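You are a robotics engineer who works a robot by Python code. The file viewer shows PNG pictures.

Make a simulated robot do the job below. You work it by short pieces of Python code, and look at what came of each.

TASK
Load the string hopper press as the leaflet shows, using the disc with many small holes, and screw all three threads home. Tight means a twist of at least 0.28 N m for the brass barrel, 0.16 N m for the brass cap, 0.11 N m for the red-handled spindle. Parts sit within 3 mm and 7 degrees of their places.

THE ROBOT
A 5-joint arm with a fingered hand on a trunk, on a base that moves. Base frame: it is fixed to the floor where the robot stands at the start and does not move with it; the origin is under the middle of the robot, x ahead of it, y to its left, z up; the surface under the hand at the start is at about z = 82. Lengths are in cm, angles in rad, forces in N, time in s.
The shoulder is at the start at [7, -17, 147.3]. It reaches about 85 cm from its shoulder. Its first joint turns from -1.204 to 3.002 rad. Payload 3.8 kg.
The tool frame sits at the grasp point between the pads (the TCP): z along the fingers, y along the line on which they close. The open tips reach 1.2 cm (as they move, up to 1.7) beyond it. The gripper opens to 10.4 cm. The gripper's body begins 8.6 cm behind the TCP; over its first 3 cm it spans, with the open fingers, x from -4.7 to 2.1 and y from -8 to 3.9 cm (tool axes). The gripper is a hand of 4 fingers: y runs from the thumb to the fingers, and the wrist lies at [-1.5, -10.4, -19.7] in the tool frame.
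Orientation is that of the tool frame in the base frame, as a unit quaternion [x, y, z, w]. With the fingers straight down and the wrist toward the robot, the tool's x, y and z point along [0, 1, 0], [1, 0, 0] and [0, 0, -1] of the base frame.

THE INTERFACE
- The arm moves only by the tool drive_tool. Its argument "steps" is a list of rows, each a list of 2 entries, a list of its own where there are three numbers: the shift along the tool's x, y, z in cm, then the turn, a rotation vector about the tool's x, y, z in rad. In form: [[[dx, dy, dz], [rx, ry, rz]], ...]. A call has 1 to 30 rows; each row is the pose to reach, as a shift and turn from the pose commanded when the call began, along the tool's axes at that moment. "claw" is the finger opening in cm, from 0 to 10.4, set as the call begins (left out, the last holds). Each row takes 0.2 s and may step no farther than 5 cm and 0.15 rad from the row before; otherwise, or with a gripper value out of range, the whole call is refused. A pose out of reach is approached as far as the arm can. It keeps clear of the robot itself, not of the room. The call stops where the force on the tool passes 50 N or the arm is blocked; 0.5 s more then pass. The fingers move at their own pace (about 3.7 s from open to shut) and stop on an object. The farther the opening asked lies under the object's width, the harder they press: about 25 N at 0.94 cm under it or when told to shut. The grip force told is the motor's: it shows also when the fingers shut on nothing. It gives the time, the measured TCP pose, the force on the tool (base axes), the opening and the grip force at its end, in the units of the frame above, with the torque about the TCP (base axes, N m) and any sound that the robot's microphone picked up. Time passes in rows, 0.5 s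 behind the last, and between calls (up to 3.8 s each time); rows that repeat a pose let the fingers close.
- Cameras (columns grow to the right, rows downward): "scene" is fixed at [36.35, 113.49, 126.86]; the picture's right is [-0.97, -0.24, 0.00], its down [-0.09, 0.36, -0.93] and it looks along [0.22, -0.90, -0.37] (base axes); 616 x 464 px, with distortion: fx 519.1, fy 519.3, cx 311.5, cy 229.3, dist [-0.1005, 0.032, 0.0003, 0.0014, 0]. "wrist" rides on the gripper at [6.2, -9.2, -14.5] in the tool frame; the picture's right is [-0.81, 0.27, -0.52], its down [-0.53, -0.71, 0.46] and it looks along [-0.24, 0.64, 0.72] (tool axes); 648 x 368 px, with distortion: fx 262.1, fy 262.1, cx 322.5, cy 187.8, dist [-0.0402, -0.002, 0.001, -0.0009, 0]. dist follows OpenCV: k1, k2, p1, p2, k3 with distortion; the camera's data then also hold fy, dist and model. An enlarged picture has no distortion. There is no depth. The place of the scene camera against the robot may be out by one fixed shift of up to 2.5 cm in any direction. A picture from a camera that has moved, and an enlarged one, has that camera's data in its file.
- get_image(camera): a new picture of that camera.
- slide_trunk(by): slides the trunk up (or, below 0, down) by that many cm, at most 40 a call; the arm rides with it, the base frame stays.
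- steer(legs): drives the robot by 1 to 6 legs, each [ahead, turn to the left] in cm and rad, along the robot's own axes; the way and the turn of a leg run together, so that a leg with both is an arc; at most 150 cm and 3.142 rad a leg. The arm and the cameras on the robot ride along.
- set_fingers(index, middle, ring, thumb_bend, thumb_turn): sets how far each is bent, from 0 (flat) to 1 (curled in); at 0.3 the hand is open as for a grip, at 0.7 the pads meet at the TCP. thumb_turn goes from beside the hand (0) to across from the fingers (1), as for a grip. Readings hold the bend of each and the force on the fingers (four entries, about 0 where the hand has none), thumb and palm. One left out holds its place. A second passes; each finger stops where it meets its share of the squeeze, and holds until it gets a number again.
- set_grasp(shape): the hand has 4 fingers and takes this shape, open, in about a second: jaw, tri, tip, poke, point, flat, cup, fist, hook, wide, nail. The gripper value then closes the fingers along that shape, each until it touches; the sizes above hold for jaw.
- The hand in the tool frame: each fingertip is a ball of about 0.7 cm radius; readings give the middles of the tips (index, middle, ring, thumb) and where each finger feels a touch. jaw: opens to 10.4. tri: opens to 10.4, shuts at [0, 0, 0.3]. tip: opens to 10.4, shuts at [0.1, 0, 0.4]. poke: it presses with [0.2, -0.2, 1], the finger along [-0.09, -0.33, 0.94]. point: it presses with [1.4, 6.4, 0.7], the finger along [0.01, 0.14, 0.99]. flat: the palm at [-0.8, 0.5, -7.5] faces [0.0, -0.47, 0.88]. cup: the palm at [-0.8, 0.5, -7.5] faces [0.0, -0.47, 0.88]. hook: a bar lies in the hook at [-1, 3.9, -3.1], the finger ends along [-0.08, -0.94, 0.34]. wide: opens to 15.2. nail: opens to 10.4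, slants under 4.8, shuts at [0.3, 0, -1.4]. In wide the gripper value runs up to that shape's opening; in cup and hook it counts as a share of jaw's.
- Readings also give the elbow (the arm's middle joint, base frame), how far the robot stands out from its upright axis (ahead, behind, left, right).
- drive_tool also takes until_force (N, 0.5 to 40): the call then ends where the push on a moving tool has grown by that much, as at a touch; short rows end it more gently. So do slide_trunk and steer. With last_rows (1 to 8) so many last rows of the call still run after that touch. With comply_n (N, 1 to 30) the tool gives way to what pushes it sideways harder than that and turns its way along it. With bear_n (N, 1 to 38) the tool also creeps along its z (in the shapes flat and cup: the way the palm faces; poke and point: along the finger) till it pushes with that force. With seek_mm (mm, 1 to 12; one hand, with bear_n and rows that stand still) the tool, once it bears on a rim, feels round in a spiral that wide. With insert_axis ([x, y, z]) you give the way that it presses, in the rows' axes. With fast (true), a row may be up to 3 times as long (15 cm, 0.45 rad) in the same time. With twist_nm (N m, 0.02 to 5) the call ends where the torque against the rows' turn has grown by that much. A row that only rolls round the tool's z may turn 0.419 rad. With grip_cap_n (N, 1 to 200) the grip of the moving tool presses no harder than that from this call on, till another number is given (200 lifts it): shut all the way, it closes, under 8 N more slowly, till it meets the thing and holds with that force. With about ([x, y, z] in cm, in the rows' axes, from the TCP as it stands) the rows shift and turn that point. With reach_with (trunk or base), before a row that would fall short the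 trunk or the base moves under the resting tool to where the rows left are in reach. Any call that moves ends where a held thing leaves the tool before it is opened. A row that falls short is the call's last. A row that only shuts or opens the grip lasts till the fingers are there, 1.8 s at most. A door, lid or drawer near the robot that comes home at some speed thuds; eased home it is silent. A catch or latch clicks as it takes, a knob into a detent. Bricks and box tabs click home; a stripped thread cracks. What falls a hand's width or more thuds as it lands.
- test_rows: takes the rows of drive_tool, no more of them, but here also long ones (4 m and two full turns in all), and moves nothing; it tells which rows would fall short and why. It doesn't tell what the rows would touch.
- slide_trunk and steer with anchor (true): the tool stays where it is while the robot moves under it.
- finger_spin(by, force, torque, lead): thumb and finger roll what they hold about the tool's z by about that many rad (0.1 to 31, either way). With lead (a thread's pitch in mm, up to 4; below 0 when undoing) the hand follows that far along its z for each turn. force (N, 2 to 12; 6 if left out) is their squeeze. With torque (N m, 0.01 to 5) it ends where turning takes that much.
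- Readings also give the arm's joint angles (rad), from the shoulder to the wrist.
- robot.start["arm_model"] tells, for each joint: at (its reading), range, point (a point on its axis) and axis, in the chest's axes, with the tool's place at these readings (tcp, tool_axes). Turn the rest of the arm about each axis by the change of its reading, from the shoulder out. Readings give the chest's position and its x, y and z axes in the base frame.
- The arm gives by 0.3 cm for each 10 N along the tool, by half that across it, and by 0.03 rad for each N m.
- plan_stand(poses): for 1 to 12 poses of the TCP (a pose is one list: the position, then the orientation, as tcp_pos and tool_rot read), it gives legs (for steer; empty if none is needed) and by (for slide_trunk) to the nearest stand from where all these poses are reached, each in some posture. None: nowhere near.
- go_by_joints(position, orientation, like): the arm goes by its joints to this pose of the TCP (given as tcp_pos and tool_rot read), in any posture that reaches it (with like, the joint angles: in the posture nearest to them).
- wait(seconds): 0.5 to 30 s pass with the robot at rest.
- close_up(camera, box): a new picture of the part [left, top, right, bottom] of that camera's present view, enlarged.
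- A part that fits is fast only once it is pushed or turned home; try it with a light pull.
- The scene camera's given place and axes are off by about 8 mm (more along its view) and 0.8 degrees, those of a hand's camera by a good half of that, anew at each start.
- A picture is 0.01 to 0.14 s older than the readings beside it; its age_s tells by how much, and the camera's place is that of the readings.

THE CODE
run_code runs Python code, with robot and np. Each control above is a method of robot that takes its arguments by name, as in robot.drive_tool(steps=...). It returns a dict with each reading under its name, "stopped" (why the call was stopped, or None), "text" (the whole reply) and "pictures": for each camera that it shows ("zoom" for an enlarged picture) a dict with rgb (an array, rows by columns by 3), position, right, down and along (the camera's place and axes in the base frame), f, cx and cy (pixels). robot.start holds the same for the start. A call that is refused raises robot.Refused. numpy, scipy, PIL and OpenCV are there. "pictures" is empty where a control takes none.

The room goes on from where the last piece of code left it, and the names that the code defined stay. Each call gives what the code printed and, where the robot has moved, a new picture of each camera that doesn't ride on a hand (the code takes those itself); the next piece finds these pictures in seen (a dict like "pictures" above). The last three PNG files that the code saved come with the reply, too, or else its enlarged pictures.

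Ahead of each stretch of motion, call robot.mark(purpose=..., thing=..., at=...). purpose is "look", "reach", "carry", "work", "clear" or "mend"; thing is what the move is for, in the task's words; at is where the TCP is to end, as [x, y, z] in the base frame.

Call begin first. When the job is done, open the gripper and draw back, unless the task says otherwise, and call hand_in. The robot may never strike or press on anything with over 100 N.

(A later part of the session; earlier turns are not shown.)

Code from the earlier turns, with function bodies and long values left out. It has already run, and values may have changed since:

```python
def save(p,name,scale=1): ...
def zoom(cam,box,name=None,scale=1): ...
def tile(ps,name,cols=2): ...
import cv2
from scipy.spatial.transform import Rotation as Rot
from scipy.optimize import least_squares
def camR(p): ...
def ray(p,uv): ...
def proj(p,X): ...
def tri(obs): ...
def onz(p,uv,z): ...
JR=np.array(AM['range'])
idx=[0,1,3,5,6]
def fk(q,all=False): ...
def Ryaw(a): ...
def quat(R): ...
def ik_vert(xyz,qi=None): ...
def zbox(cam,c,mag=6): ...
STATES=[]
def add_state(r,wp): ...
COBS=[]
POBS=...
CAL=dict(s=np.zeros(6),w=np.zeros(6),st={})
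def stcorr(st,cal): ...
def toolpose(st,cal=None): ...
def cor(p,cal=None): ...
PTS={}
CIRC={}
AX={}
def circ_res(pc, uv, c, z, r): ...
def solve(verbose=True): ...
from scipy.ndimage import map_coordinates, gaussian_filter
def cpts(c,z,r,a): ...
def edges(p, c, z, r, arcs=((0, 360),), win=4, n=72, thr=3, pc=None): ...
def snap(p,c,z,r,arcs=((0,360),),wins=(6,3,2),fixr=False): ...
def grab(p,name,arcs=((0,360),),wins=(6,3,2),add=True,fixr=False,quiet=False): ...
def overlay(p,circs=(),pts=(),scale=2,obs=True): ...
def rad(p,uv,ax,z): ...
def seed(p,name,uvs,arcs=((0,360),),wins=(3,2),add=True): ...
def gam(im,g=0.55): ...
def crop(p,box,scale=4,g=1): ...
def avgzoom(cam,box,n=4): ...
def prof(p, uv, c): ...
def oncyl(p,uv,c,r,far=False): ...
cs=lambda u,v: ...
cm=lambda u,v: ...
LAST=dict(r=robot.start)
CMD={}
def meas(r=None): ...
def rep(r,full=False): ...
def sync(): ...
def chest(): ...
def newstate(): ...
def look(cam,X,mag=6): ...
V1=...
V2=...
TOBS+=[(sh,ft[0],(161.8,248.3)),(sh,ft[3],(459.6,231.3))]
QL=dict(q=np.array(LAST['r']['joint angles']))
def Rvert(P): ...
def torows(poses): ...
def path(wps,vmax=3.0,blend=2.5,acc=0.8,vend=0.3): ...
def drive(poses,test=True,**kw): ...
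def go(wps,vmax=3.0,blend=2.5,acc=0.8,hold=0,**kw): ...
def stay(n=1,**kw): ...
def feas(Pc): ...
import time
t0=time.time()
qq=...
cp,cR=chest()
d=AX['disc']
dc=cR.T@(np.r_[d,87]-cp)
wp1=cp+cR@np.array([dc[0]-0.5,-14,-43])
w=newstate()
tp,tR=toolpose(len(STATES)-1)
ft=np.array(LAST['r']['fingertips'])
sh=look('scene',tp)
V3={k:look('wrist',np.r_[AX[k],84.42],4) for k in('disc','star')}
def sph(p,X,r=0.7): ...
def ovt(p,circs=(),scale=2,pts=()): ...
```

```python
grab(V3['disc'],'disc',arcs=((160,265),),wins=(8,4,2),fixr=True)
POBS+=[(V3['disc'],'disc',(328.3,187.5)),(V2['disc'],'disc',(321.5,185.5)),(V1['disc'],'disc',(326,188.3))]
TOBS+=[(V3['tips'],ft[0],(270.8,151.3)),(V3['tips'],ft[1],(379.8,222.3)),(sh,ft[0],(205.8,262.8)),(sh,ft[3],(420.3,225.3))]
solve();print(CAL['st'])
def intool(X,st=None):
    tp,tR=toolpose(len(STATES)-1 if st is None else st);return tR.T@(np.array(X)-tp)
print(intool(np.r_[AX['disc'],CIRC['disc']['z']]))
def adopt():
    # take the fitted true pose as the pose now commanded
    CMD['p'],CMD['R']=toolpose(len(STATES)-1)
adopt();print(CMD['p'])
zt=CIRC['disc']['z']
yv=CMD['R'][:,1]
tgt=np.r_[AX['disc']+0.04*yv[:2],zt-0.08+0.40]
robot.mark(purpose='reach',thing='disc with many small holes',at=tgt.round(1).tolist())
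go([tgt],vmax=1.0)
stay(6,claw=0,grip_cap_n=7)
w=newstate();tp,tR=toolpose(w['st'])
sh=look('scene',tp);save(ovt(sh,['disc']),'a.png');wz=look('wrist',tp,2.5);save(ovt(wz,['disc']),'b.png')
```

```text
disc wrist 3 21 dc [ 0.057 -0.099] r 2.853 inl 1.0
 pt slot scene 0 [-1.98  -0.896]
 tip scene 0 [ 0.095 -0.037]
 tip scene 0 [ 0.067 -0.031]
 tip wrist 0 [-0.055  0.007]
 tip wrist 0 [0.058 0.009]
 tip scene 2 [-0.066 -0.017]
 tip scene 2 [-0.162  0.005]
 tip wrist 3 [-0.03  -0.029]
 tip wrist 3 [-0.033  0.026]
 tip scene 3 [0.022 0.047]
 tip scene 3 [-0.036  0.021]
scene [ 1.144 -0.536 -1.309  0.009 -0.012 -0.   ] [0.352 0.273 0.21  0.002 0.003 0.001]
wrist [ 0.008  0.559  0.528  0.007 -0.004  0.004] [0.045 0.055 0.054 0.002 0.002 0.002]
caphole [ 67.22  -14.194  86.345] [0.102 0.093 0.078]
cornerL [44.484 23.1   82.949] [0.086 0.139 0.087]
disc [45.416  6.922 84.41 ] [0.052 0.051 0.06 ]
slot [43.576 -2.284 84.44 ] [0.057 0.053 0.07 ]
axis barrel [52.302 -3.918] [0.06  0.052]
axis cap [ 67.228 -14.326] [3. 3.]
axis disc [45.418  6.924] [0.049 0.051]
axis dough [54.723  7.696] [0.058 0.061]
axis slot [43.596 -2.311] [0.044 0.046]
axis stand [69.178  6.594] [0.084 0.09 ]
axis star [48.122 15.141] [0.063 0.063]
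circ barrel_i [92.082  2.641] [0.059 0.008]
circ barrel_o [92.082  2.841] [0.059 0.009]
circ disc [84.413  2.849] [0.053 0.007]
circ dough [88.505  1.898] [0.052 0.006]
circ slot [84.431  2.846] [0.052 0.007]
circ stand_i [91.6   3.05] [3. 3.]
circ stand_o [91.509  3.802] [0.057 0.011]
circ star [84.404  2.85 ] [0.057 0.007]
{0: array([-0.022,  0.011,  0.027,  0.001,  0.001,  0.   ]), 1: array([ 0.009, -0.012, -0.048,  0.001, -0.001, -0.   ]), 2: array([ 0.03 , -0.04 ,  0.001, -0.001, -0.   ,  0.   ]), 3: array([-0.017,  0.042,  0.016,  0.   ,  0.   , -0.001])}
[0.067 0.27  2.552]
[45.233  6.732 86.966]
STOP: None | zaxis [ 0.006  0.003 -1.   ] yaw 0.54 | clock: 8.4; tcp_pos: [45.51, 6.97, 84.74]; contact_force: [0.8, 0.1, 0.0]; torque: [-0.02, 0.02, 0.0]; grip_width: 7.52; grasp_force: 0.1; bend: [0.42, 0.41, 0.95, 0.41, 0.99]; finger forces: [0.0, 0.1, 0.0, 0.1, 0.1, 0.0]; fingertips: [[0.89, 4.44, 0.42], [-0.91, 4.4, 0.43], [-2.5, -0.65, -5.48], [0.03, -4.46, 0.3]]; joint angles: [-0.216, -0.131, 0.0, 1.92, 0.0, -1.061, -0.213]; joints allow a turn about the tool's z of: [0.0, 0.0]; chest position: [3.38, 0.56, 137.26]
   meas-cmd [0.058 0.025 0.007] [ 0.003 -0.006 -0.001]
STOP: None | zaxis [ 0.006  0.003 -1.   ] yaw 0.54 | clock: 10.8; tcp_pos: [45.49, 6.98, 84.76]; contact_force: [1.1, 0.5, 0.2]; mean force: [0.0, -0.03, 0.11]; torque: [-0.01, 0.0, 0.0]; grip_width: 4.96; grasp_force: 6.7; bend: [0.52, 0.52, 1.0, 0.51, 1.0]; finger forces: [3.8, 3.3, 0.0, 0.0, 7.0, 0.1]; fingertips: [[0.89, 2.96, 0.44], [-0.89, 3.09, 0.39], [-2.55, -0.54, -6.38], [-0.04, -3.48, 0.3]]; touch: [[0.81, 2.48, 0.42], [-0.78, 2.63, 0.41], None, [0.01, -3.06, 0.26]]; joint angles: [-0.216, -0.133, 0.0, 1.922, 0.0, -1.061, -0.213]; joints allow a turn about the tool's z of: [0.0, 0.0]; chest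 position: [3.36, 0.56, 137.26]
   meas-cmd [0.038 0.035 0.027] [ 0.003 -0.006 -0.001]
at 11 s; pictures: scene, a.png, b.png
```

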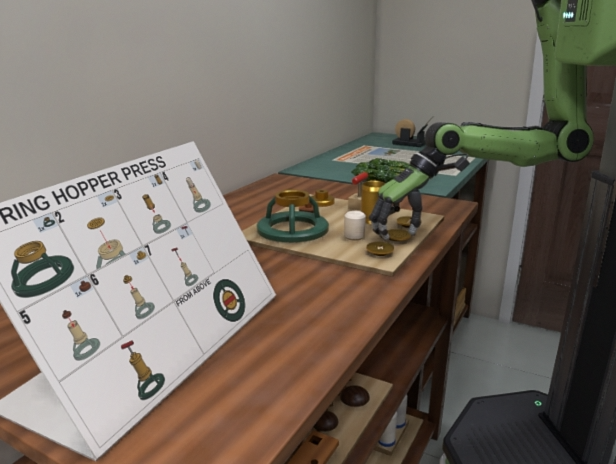

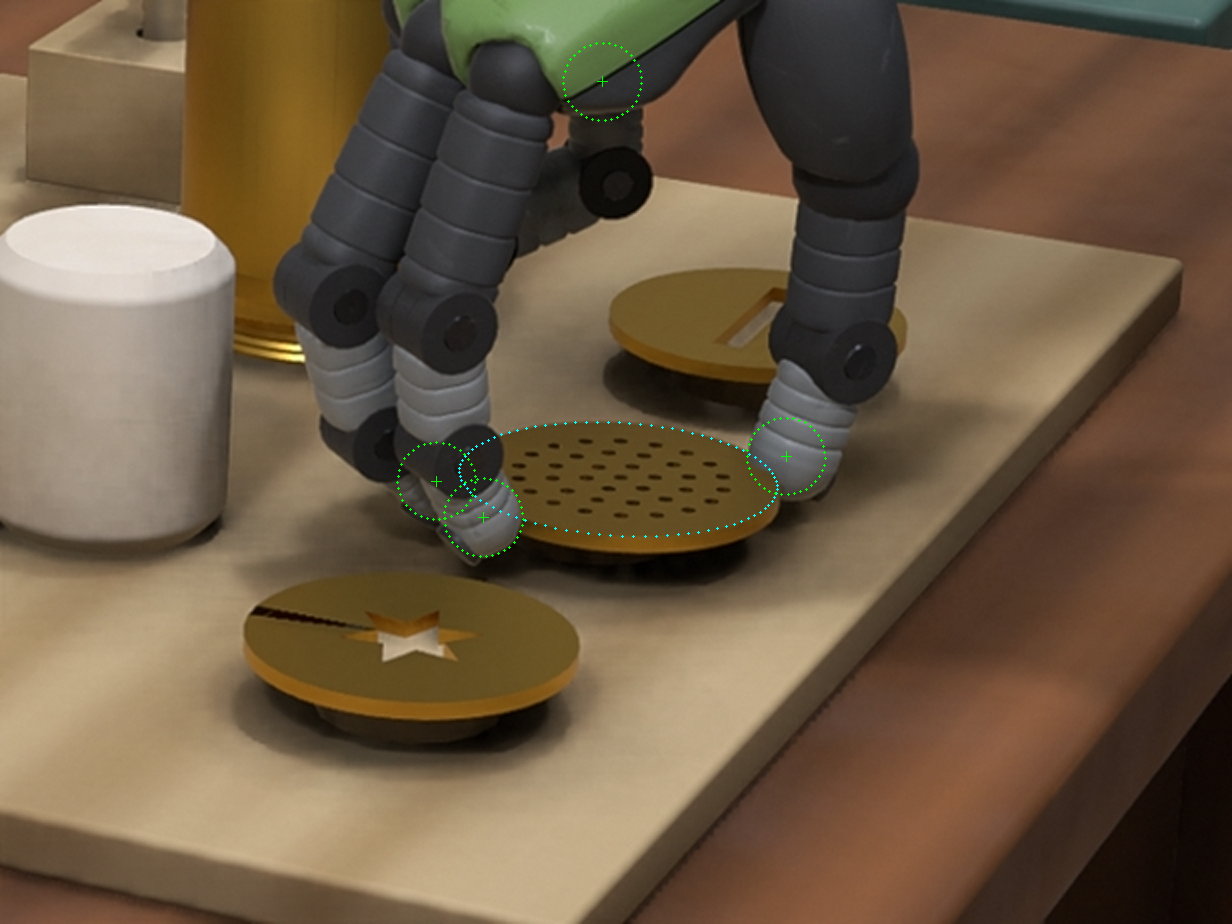

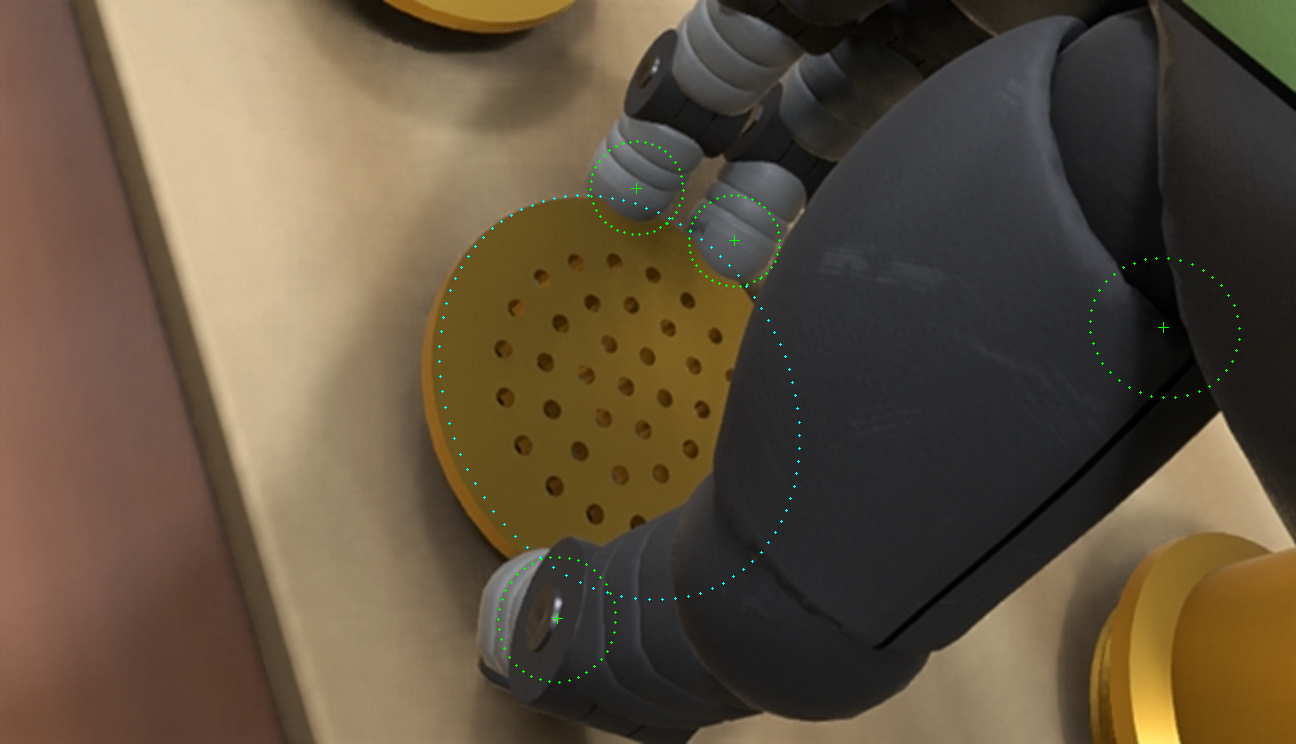

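```python
s=AX['stand']+0.2*np.array([np.cos(.33),np.sin(.33)])
robot.mark(purpose='carry',thing='disc with many small holes',at=[s[0],s[1],92.7])
go([[45.5,6.75,92.0],[58,6.3,96],[s[0],s[1],96],[s[0],s[1],93.5]],blend=4)
w=newstate();tp,tR=toolpose(w['st'])
sh=look('scene',tp);save(ovt(sh,['stand_o']),'a.png');wz=look('wrist',tp-[0,0,1],3);save(ovt(wz,['stand_o']),'b.png')
```

```text
STOP: stopped in row 6: the held thing left the tool; the commanded pose is now the measured one | zaxis [-0.002  0.001 -1.   ] yaw 0.507 | clock: 12.3; tcp_pos: [49.46, 6.74, 93.38]; contact_force: [0.1, 0.3, -0.4]; torque: [0.01, 0.02, 0.01]; grip_width: 2.52; grasp_force: 0.1; bend: [0.6, 0.6, 0.95, 0.6, 1.0]; finger forces: [0.0, 0.0, 0.0, 0.0, 0.0, 0.1]; fingertips: [[0.8, 1.9, 0.35], [-0.92, 1.96, 0.46], [-2.55, -0.69, -5.6], [0.05, -2.17, 0.34]]; joint angles: [-0.061, -0.089, 0.0, 2.091, 0.0, -1.388, -0.145]; joints allow a turn about the tool's z of: [0.0, 0.0]; chest position: [3.41, 0.57, 137.26]; stopped in row 6: the held thing left the tool; the commanded pose is now the measured one
   meas-cmd [0. 0. 0.] [0. 0. 0.]
at 13 s; pictures: scene, a.png, b.png
```

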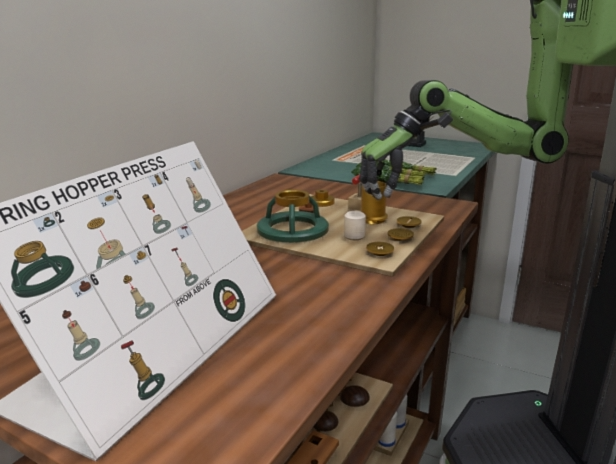

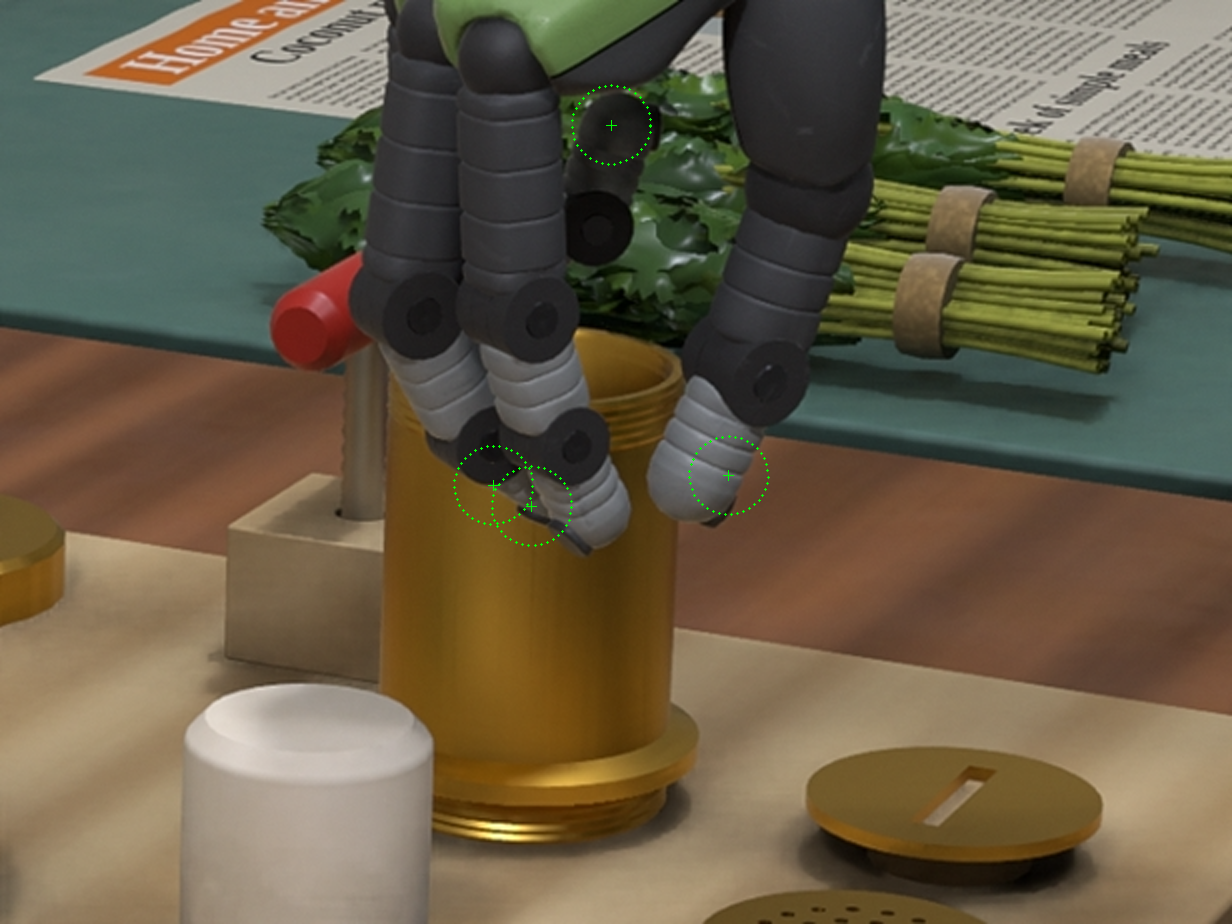

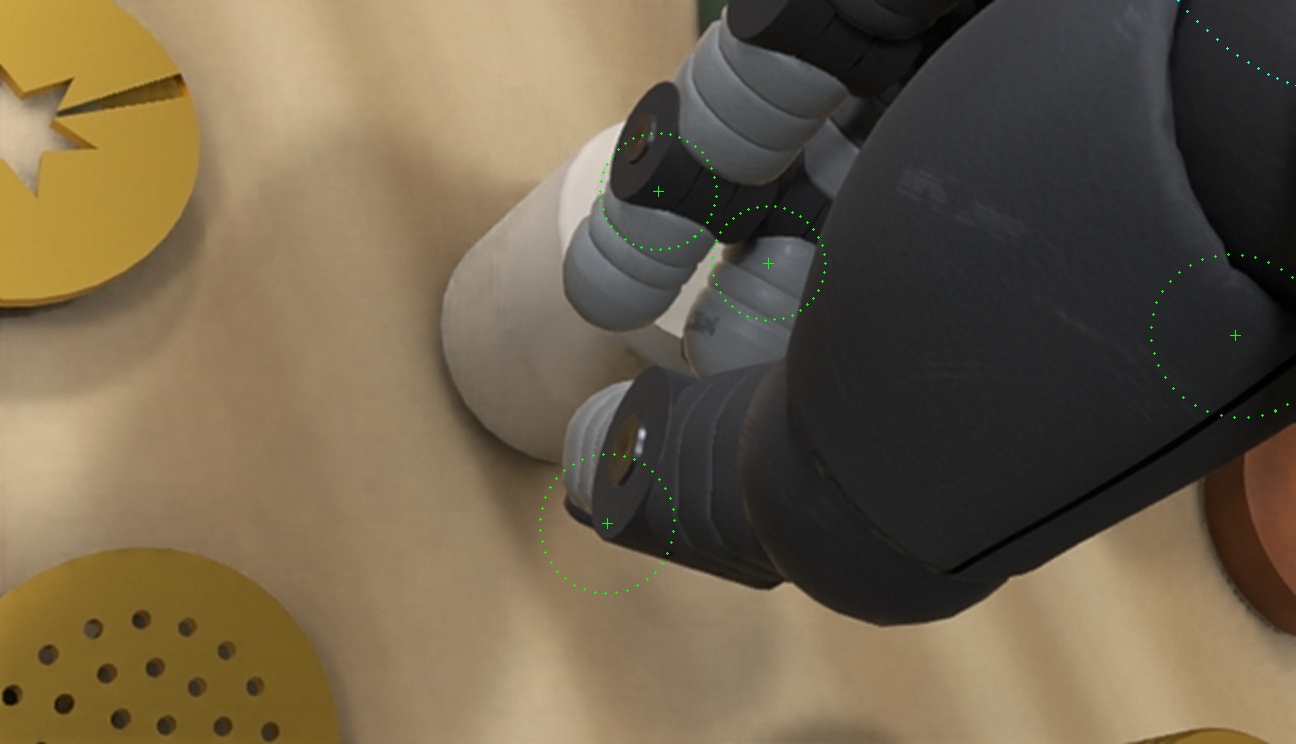

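```python
X=np.r_[AX['disc'],84.41]
sh=look('scene',X);wz=look('wrist',X,4)
save(overlay(sh,['disc','star','slot']),'a.png');save(overlay(wz,['disc']),'b.png')
grab(sh,'disc',add=False,wins=(8,4,2));grab(wz,'disc',add=False,wins=(12,6,2))
```

```text
disc scene 5 16 dc [-0.025  0.048] r 2.845 inl 0.62
disc wrist 5 9 dc [0.039 0.122] r 2.727 inl 0.82
at 13 s; pictures: a.png, b.png
```

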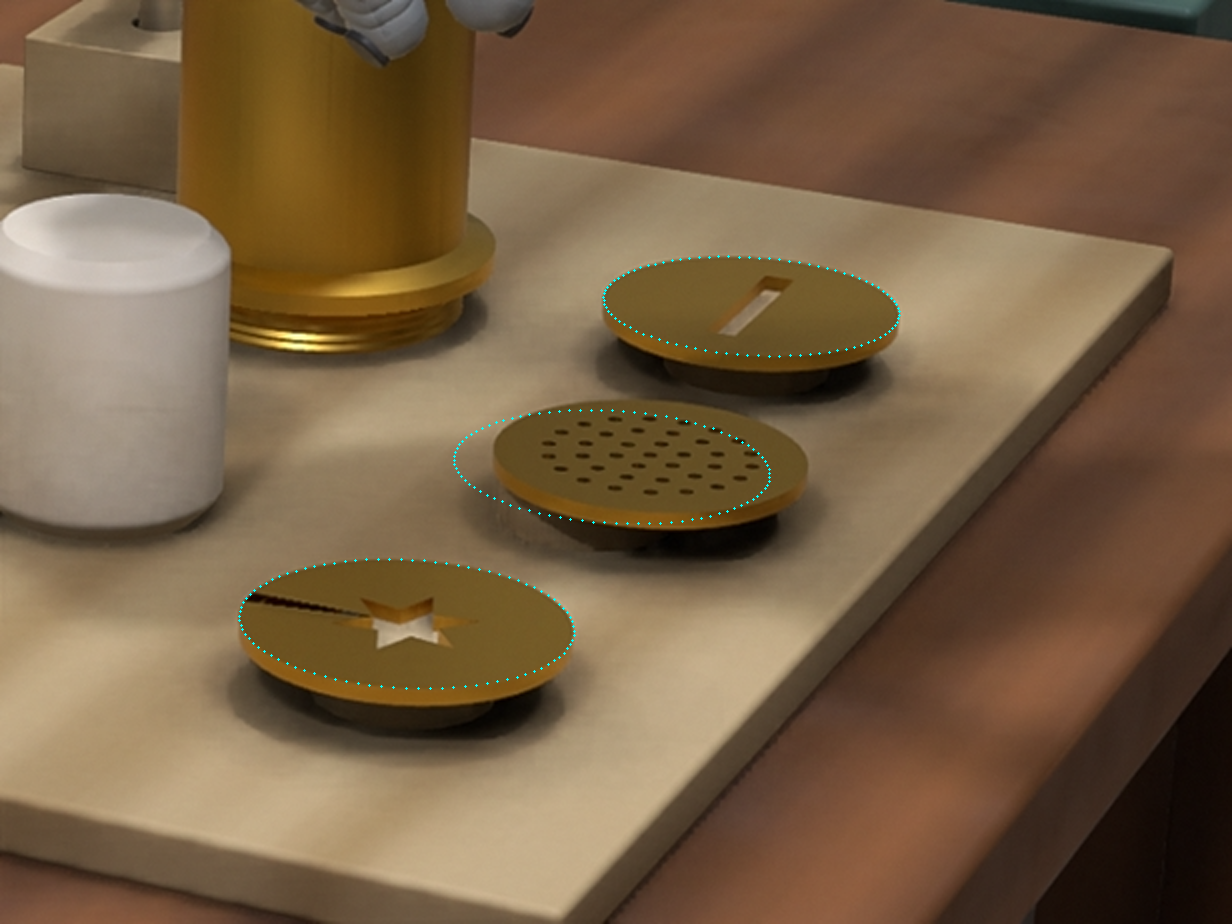

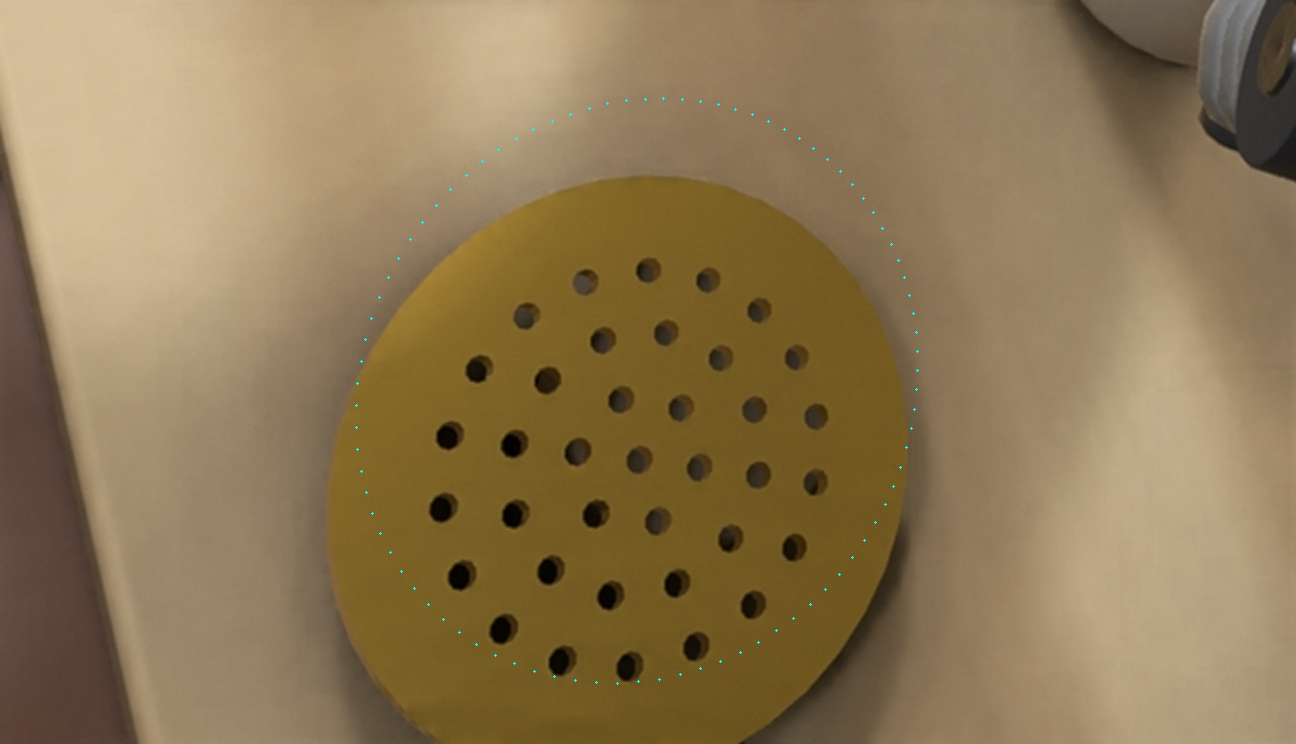

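```python
c1=onz(cor(wz),(319.3,229.8),84.41);c2=onz(cor(sh),(324.8,227.3),84.41);print(c1,c2)
d=np.array([(c1[0]+c2[0])/2,c1[1]])
TILT=dict(R=Rot.from_rotvec([-0.017,0,0]).as_matrix())
def ik_axis(xyz,ax,qi,pt=np.zeros(3)):
    # tool-frame direction ax points straight down; tool-frame point pt lies at xyz (chest frame)
    def f(x):
        q=np.zeros(7);q[idx]=x;p,R=fk(q);a=R@ax
        return np.r_[p+R@pt-xyz,30*a[:2],30*(a[2]+1)]
    s=least_squares(f,np.clip(np.array(qi)[idx],JR[idx,0]+1e-3,JR[idx,1]-1e-3),bounds=(JR[idx,0],JR[idx,1]))
    q=np.zeros(7);q[idx]=s.x;return q,np.linalg.norm(s.fun)
def Rvert(P):
    cp,cR=chest();q,e=ik_axis(cR.T@(np.array(P)-cp),TILT['R'].T@np.array([0,0,1.]),QL['q']);QL['q']=q
    if e>0.15: print('WARN ik',P,round(e,2),q[idx])
    R=fk(q)[1]@TILT['R'].T
    return Ryaw(np.arctan2(R[1,1],R[0,1])+np.arctan2(cR[1,0],cR[0,0]))@TILT['R']
tgt=np.r_[d+0.15*np.array([np.cos(.52),np.sin(.52)]),84.55]
robot.mark(purpose='mend',thing='disc with many small holes',at=tgt.round(1).tolist())
go([[tgt[0],tgt[1],90],[tgt[0],tgt[1],86.3]],vmax=0.9,claw=7.2)
w=newstate();wz=look('wrist',np.r_[d,84.41],4)
uv,c,r_,fr=snap(wz,d,84.41,2.85,((150,265),),(8,4,2),True);print(c-d,fr)
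save(ovt(wz,[(d,84.41,2.85)],pts=[np.r_[d,84.41]]),'a.png')
```

```text
[44.826  6.297 84.41 ] [44.773  6.236 84.41 ]
STOP: None | zaxis [ 0.018  0.011 -1.   ] yaw 0.533 | clock: 15.7; tcp_pos: [44.91, 6.22, 86.19]; contact_force: [-0.1, 0.0, 0.2]; torque: [-0.01, -0.01, 0.0]; grip_width: 7.26; grasp_force: 0.0; bend: [0.42, 0.42, 0.95, 0.42, 0.99]; finger forces: [0.0, 0.1, 0.0, 0.0, 0.1, 0.0]; fingertips: [[0.89, 4.25, 0.36], [-0.9, 4.33, 0.39], [-2.55, -0.69, -5.6], [-0.03, -4.35, 0.3]]; joint angles: [-0.25, -0.127, 0.0, 1.995, 0.0, -1.089, -0.204]; joints allow a turn about the tool's z of: [0.0, 0.0]; chest position: [3.36, 0.56, 137.26]
   meas-cmd [-0.02  -0.151 -0.11 ] [ 0.002 -0.003  0.003]
[ 0.026 -0.202] 0.9545454545454546
at 16 s; pictures: scene, a.png
```

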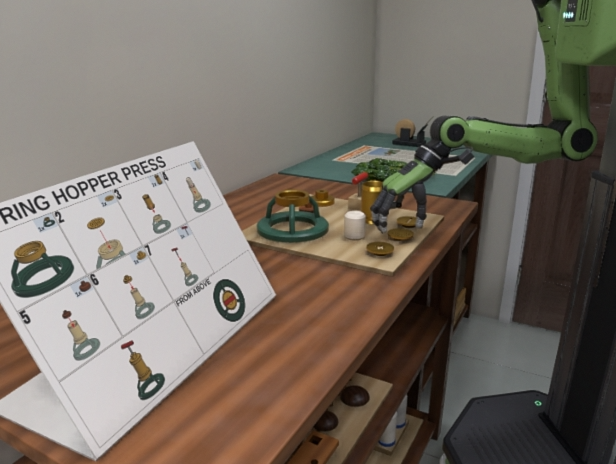

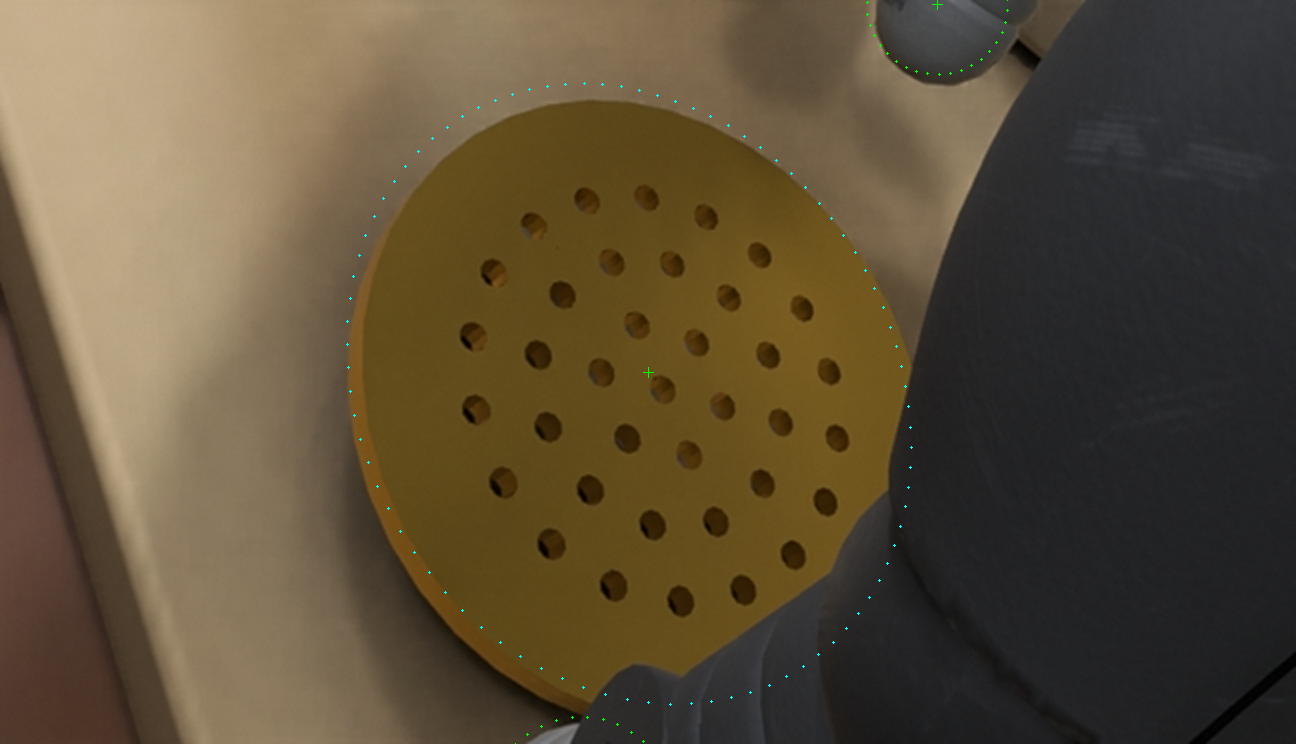

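```python
for s_ in STATES: print(s_['R'].T@(s_['cp']-s_['p']),Rot.from_matrix(s_['R'].T@s_['cR']).as_rotvec())
MP=np.mean([s_['R'].T@(s_['cp']-s_['p']) for s_ in STATES],0);MR=Rot.from_matrix([s_['R'].T@s_['cR'] for s_ in STATES]).mean().as_matrix()
def toolcam(p):
    q={k:v for k,v in p.items()};q['position']=MP+MR@CAL['w'][:3];q['right'],q['down'],q['along']=(MR@Rot.from_rotvec(CAL['w'][3:]).as_matrix()).T;return q
ring1=[(601,372),(637,325),(696,342),(722,406),(689,455),(627,438)]
ring2=[(538,355),(562,295),(612,262),(672,264),(728,297),(768,355),(780,422),(762,483),(716,522),(652,525),(590,490),(548,427)]
ring3=[(473,337),(494,273),(534,226),(587,200),(646,198),(706,217),(759,255),(802,308),(829,371),(837,438),(825,502),(793,555),(743,590),(680,601),(613,586),(551,544),(503,482),(476,410)]
U=(np.array([(662,389)]+ring1+ring2+ring3)+.5)/2-.5
def holes(x,rr):
    P=[np.zeros(3)]+[np.array([rr[k]*np.cos(2*np.pi*j/(6*k+6)),rr[k]*np.sin(2*np.pi*j/(6*k+6)),0]) for k in range(3) for j in range(6*k+6)]
    return x[:3]+(Rot.from_rotvec([x[3],x[4],0])*Rot.from_rotvec([0,0,x[5]])).apply(P)
tc=toolcam(wz)
def ringres(tc,x,uv,r):
    Rr=Rot.from_rotvec([x[3],x[4],0]).as_matrix();q=dict(tc);q['position']=Rr.T@(tc['position']-x[:3]);q['right'],q['down'],q['along']=(Rr.T@camR(tc)).T
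    return circ_res(q,uv,[0,0],0,r)
s=least_squares(lambda x:np.r_[(proj(tc,holes(x,x[6:]))-U).ravel(),ringres(tc,x,uv,2.85)],[0,0,1.8,0,0,0,.65,1.3,1.95]);print(s.x,np.abs(s.fun).max())
HR=s.x[6:].copy();DX=s.x[:6].copy()
print(intool(np.r_[d,84.41]))
sh=look('scene',np.r_[d,85]);save(ovt(sh,[(d,84.41,2.85)]),'a.png')
```

```text
[  6.254  -8.988 -14.398] [-0.583  0.842  2.486]
[  6.321  -9.222 -14.516] [-0.581  0.843  2.486]
[  6.178  -9.227 -14.456] [-0.579  0.844  2.488]
[  6.221  -9.058 -14.601] [-0.581  0.845  2.486]
[  6.34   -9.091 -14.589] [-0.58   0.84   2.485]
[  6.259  -9.272 -14.46 ] [-0.584  0.846  2.481]
[  6.2    -9.073 -14.598] [-0.587  0.838  2.487]
[ 0.061 -0.16   1.872  0.016  0.002 -0.268  0.622  1.243  1.864] 0.3488411584997948
[ 0.122 -0.093  1.778]
at 16 s; pictures: a.png
```

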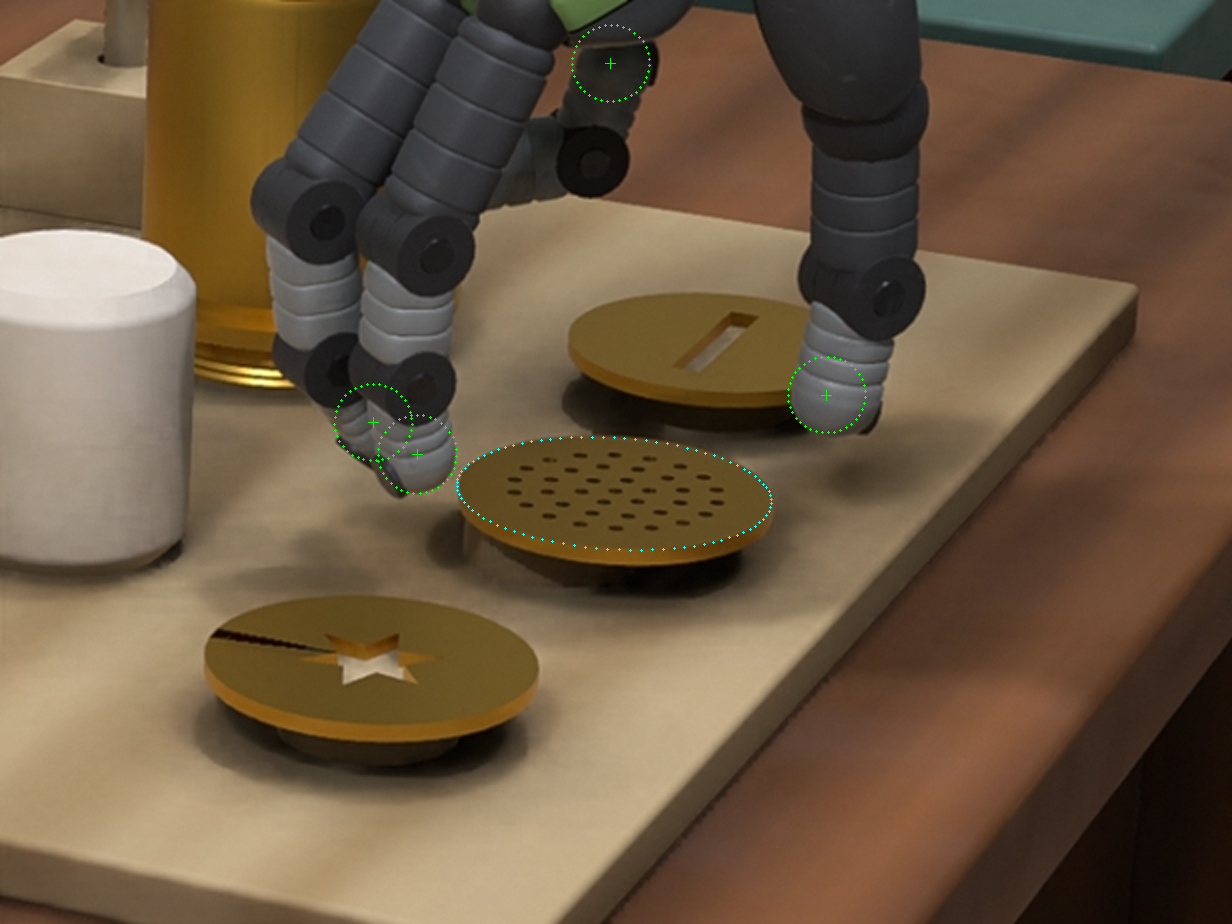

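```python
MP=np.array([6.23,-9.17,-14.5])
def fuse(s_):
    r=s_['r'];R1=Rot.from_quat(r['tool_rot']).as_matrix();R2=s_['cR']@MR.T
    s_['R']=Rot.from_matrix([R1,R2]).mean().as_matrix();s_['p']=(np.array(r['tcp_pos'])+s_['cp']-s_['R']@MP)/2
for s_ in STATES: fuse(s_)
def add_state(r,wp):
    STATES.append(dict(cp=np.array(wp['position']),cR=camR(wp),r=r));fuse(STATES[-1]);return len(STATES)-1
def cor(p,cal=None):
    cal=cal or CAL;q=dict(p)
    if p['cam']=='scene':
        pos=np.array(p['position'],float)+cal['s'][:3];R=camR(p)@Rot.from_rotvec(cal['s'][3:]).as_matrix()
    else:
        tp,tR=toolpose(p['st'],cal);pos=tp+tR@(MP+MR@cal['w'][:3]);R=tR@MR@Rot.from_rotvec(cal['w'][3:]).as_matrix()
    q['position']=pos;q['right'],q['down'],q['along']=R.T;return q
CAL['st']={}
AX['disc2']=d.copy();CIRC['disc2']=dict(ax='disc2',z=84.41,r=2.85);PTS['disc2']=np.r_[d,84.41]
grab(sh,'disc2',arcs=((-60,250),),wins=(3,2));COBS.append((wz,'disc2',uv));POBS+=[(wz,'disc2',U[0]),(sh,'disc2',(307.5,245.2))]
ws=look('wrist',np.r_[AX['star'],84.41],4);grab(ws,'star')
solve();print(CAL['st'])
tc=toolcam(wz)
s=least_squares(lambda x:np.r_[(proj(tc,holes(x,x[6:]))-U).ravel(),ringres(tc,x,uv,CIRC['disc']['r'])],[0,0,1.8,0,0,0,.65,1.3,1.95]);print(s.x,np.abs(s.fun).max());HR=s.x[6:].copy();DX=s.x[:6].copy()
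print(intool(PTS['disc2']))
a=overlay(sh,[(AX['disc'],83.0,2.05)],scale=4,obs=False)[800:1300,800:1700];b=crop(sh,(200,200,425,325),4,0.7)
tile([a,b],'a.png',1)
```

```text
disc2 scene 6 58 dc [-0.021 -0.07 ] r 2.855 inl 1.0
star wrist 6 72 dc [-0.046 -0.08 ] r 2.844 inl 1.0
 pt slot scene 0 [-1.786 -0.846]
 tip scene 0 [0.029 0.001]
 tip scene 0 [ 0.006 -0.006]
 tip wrist 0 [-0.105  0.034]
 tip wrist 0 [-0.002  0.027]
 tip scene 2 [0.071 0.028]
 tip scene 2 [-0.015  0.041]
 tip wrist 3 [ 0.032 -0.076]
 tip wrist 3 [ 0.029 -0.019]
 tip scene 3 [-0.021 -0.015]
 tip scene 3 [-0.069 -0.034]
scene [ 1.057 -0.599 -1.218  0.008 -0.013  0.   ] [0.322 0.235 0.194 0.002 0.003 0.001]
wrist [ 0.033  0.438  0.54   0.006 -0.004  0.004] [0.042 0.054 0.047 0.002 0.002 0.002]
caphole [ 67.322 -14.213  86.346] [0.092 0.087 0.073]
cornerL [44.534 23.111 82.975] [0.079 0.132 0.084]
disc [45.48   6.942 84.42 ] [0.048 0.046 0.056]
disc2 [44.84   6.242 84.424] [0.051 0.049 0.061]
slot [43.646 -2.271 84.439] [0.054 0.051 0.066]
axis barrel [52.378 -3.906] [0.057 0.049]
axis cap [ 67.228 -14.326] [3. 3.]
axis disc [45.481  6.942] [0.045 0.045]
axis disc2 [44.849  6.235] [0.046 0.048]
axis dough [54.789  7.713] [0.053 0.053]
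axis slot [43.667 -2.303] [0.041 0.044]
axis stand [69.24   6.604] [0.075 0.078]
axis star [48.178 15.157] [0.057 0.053]
circ barrel_i [92.108  2.643] [0.058 0.008]
circ barrel_o [92.108  2.843] [0.058 0.008]
circ disc [84.426  2.851] [0.049 0.006]
circ disc2 [84.419  2.853] [0.052 0.016]
circ dough [88.525  1.898] [0.048 0.005]
circ slot [84.431  2.851] [0.048 0.006]
circ stand_i [91.6   3.05] [3. 3.]
circ stand_o [91.531  3.8  ] [0.053 0.009]
circ star [84.425  2.85 ] [0.052 0.007]
{0: array([0.017, 0.013, 0.023, 0.   , 0.001, 0.   ]), 1: array([-0.036,  0.002, -0.036,  0.001, -0.   ,  0.   ]), 2: array([-0.017, -0.08 , -0.029, -0.   ,  0.   ,  0.   ]), 3: array([ 0.033,  0.036,  0.038,  0.   , -0.001, -0.001]), 6: array([ 0.   ,  0.008,  0.004,  0.   , -0.   , -0.   ])}
[ 0.068 -0.109  1.837  0.017  0.002 -0.267  0.622  1.243  1.864] 0.3488411694461888
[ 0.083 -0.122  1.816]
at 16 s; pictures: a.png
```

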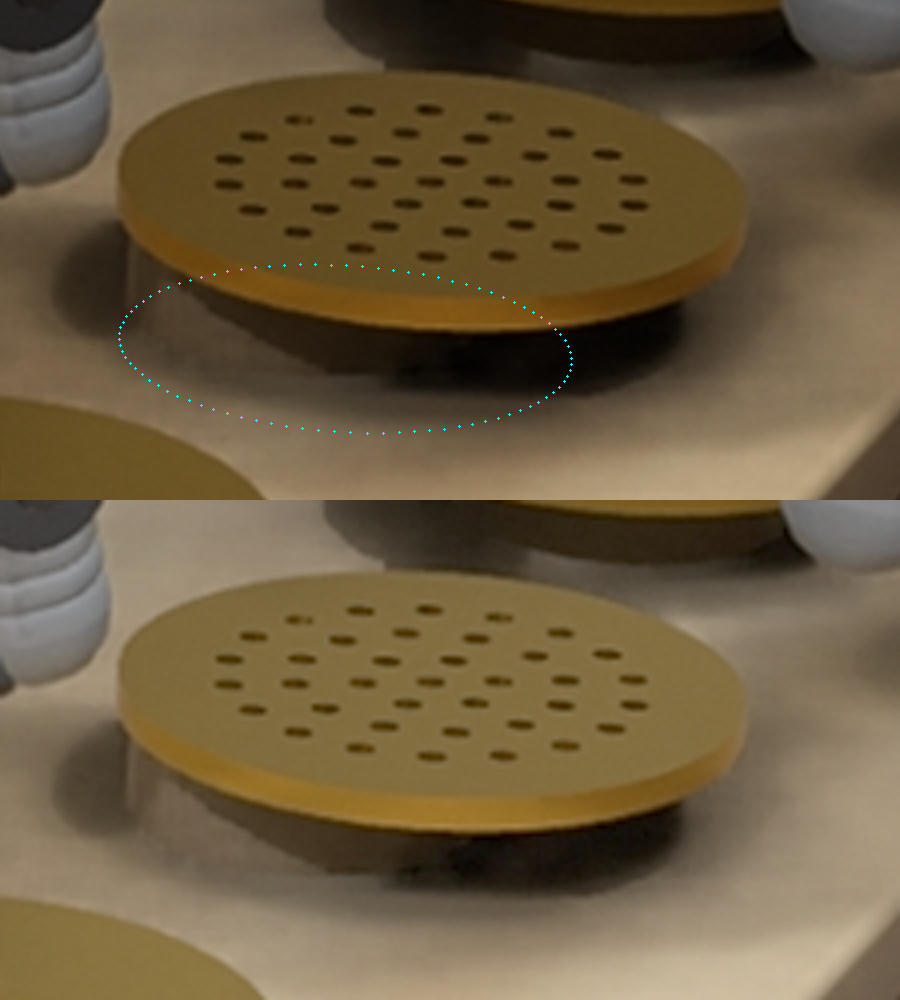

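```python
tp,tR=toolpose(len(STATES)-1);print(tp,CMD['p'])
off=(CMD['p']-tp)*0.7
yv=np.r_[tR[:2,1],0];yv/=np.linalg.norm(yv)
p1=np.r_[AX['disc2'],84.56]+0.05*yv+off
robot.mark(purpose='mend',thing='disc with many small holes',at=(p1+0.9*yv).round(1).tolist())
go([p1],vmax=0.8)
go([p1+0.9*yv],vmax=0.3,claw=6.2)
stay(5,claw=4.8,grip_cap_n=4.5)
def fit_holes(p,x0):
    tc=toolcam(p);g=cv2.cvtColor(p['rgb'],cv2.COLOR_RGB2GRAY).astype(float);G=p['rgb'][...,1].astype(float)
    bg=cv2.medianBlur(p['rgb'],31).astype(float);dev=np.linalg.norm(gaussian_filter(p['rgb'].astype(float),(.7,.7,0))-bg,axis=2)/np.linalg.norm(bg,axis=2).clip(1)
    m=cv2.morphologyEx((dev>0.09).astype(np.uint8),cv2.MORPH_CLOSE,np.ones((5,5),np.uint8));cs_,_=cv2.findContours(m,cv2.RETR_LIST,cv2.CHAIN_APPROX_NONE);C=[]
    for c in cs_:
        h=cv2.convexHull(c);M=cv2.moments(h)
        if 70<M['m00']<300:
            u,v=M['m10']/M['m00'],M['m01']/M['m00'];b=bg[int(v),int(u)]
            if b[0]>2*b[2]: C.append((u,v))
    C=np.array(C);best=None
    for dz in(-.3,0,.3):
      for da in(-.15,0,.15):
        x=np.array(x0,float)+[0,0,dz,0,0,da]
        for it in range(4):
            D=np.linalg.norm(C[:,None]-proj(tc,holes(x,HR))[None],axis=2);j=D.argmin(1)
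            s=least_squares(lambda x:(proj(tc,holes(x,HR))[j]-C).ravel(),x,loss='cauchy',f_scale=[8,3,1,1][it]);x=s.x
        if best is None or s.cost<best[0]: best=(s.cost,x)
    print('holes',len(C),'cost',round(best[0],1),best[1]);return best[1]
w=newstate();tp,tR=toolpose(w['st']);wz=look('wrist',tp,4);sh=look('scene',tp)
DX=fit_holes(wz,[0,-0.2,0.14,0.017,0,-0.267])
save(ovt(sh),'a.png');save(ovt(wz),'b.png')
```

```text
[44.956  6.217 86.243] [44.93   6.371 86.3  ]
STOP: None | zaxis [ 0.017  0.009 -1.   ] yaw 0.524 | clock: 16.9; tcp_pos: [44.94, 6.39, 84.64]; contact_force: [-0.3, 0.4, -0.2]; torque: [0.03, 0.01, -0.03]; grip_width: 7.26; grasp_force: 0.2; bend: [0.42, 0.42, 0.95, 0.42, 0.99]; finger forces: [0.1, 0.1, 0.0, 0.0, 0.0, 0.1]; fingertips: [[0.89, 4.25, 0.36], [-0.9, 4.33, 0.39], [-2.55, -0.69, -5.6], [-0.03, -4.35, 0.3]]; joint angles: [-0.251, -0.124, 0.0, 1.936, 0.0, -1.028, -0.199]; joints allow a turn about the tool's z of: [0.0, 0.0]; chest position: [3.35, 0.56, 137.26]
   meas-cmd [0.066 0.021 0.04 ] [ 0.    -0.002 -0.001]
STOP: None | zaxis [ 0.015  0.01  -1.   ] yaw 0.526 | clock: 18.0; tcp_pos: [45.72, 6.87, 84.61]; contact_force: [-0.2, 0.0, -0.3]; torque: [0.0, -0.02, -0.01]; grip_width: 6.0; grasp_force: 0.0; bend: [0.47, 0.47, 0.95, 0.49, 1.0]; finger forces: [0.0, 0.0, 0.0, 0.0, 0.0, 0.0]; fingertips: [[0.92, 3.77, 0.45], [-0.92, 3.74, 0.46], [-2.49, -0.66, -5.43], [0.02, -3.85, 0.2]]; joint angles: [-0.225, -0.124, 0.0, 1.918, 0.0, -1.035, -0.195]; joints allow a turn about the tool's z of: [0.0, 0.0]; chest position: [3.36, 0.56, 137.26]
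   meas-cmd [0.07  0.046 0.01 ] [ 0.001 -0.    -0.002]
STOP: None | zaxis [ 0.015  0.01  -1.   ] yaw 0.526 | clock: 19.6; tcp_pos: [45.72, 6.89, 84.62]; contact_force: [0.2, -0.2, 0.1]; mean force: [0.14, -0.07, 0.13]; torque: [0.0, 0.0, -0.01]; grip_width: 5.15; grasp_force: 4.5; bend: [0.5, 0.5, 1.0, 0.5, 1.0]; finger forces: [2.2, 1.6, 0.0, 0.0, 3.8, 0.0]; fingertips: [[0.81, 3.3, 0.45], [-0.93, 3.44, 0.44], [-2.48, -0.61, -6.16], [0.0, -3.31, 0.29]]; touch: [[0.78, 2.75, 0.39], [-0.69, 2.84, 0.37], None, [0.02, -2.71, 0.25]]; joint angles: [-0.227, -0.124, 0.0, 1.918, 0.0, -1.033, -0.195]; joints allow a turn about the tool's z of: [0.0, 0.0]; chest position: [3.36, 0.56, 137.26]
   meas-cmd [0.07  0.066 0.02 ] [ 0.001 -0.    -0.002]
holes 29 cost 0.5 [-0.003  0.038  0.143  0.028 -0.002 -0.258]
at 20 s; pictures: scene, a.png, b.png
```

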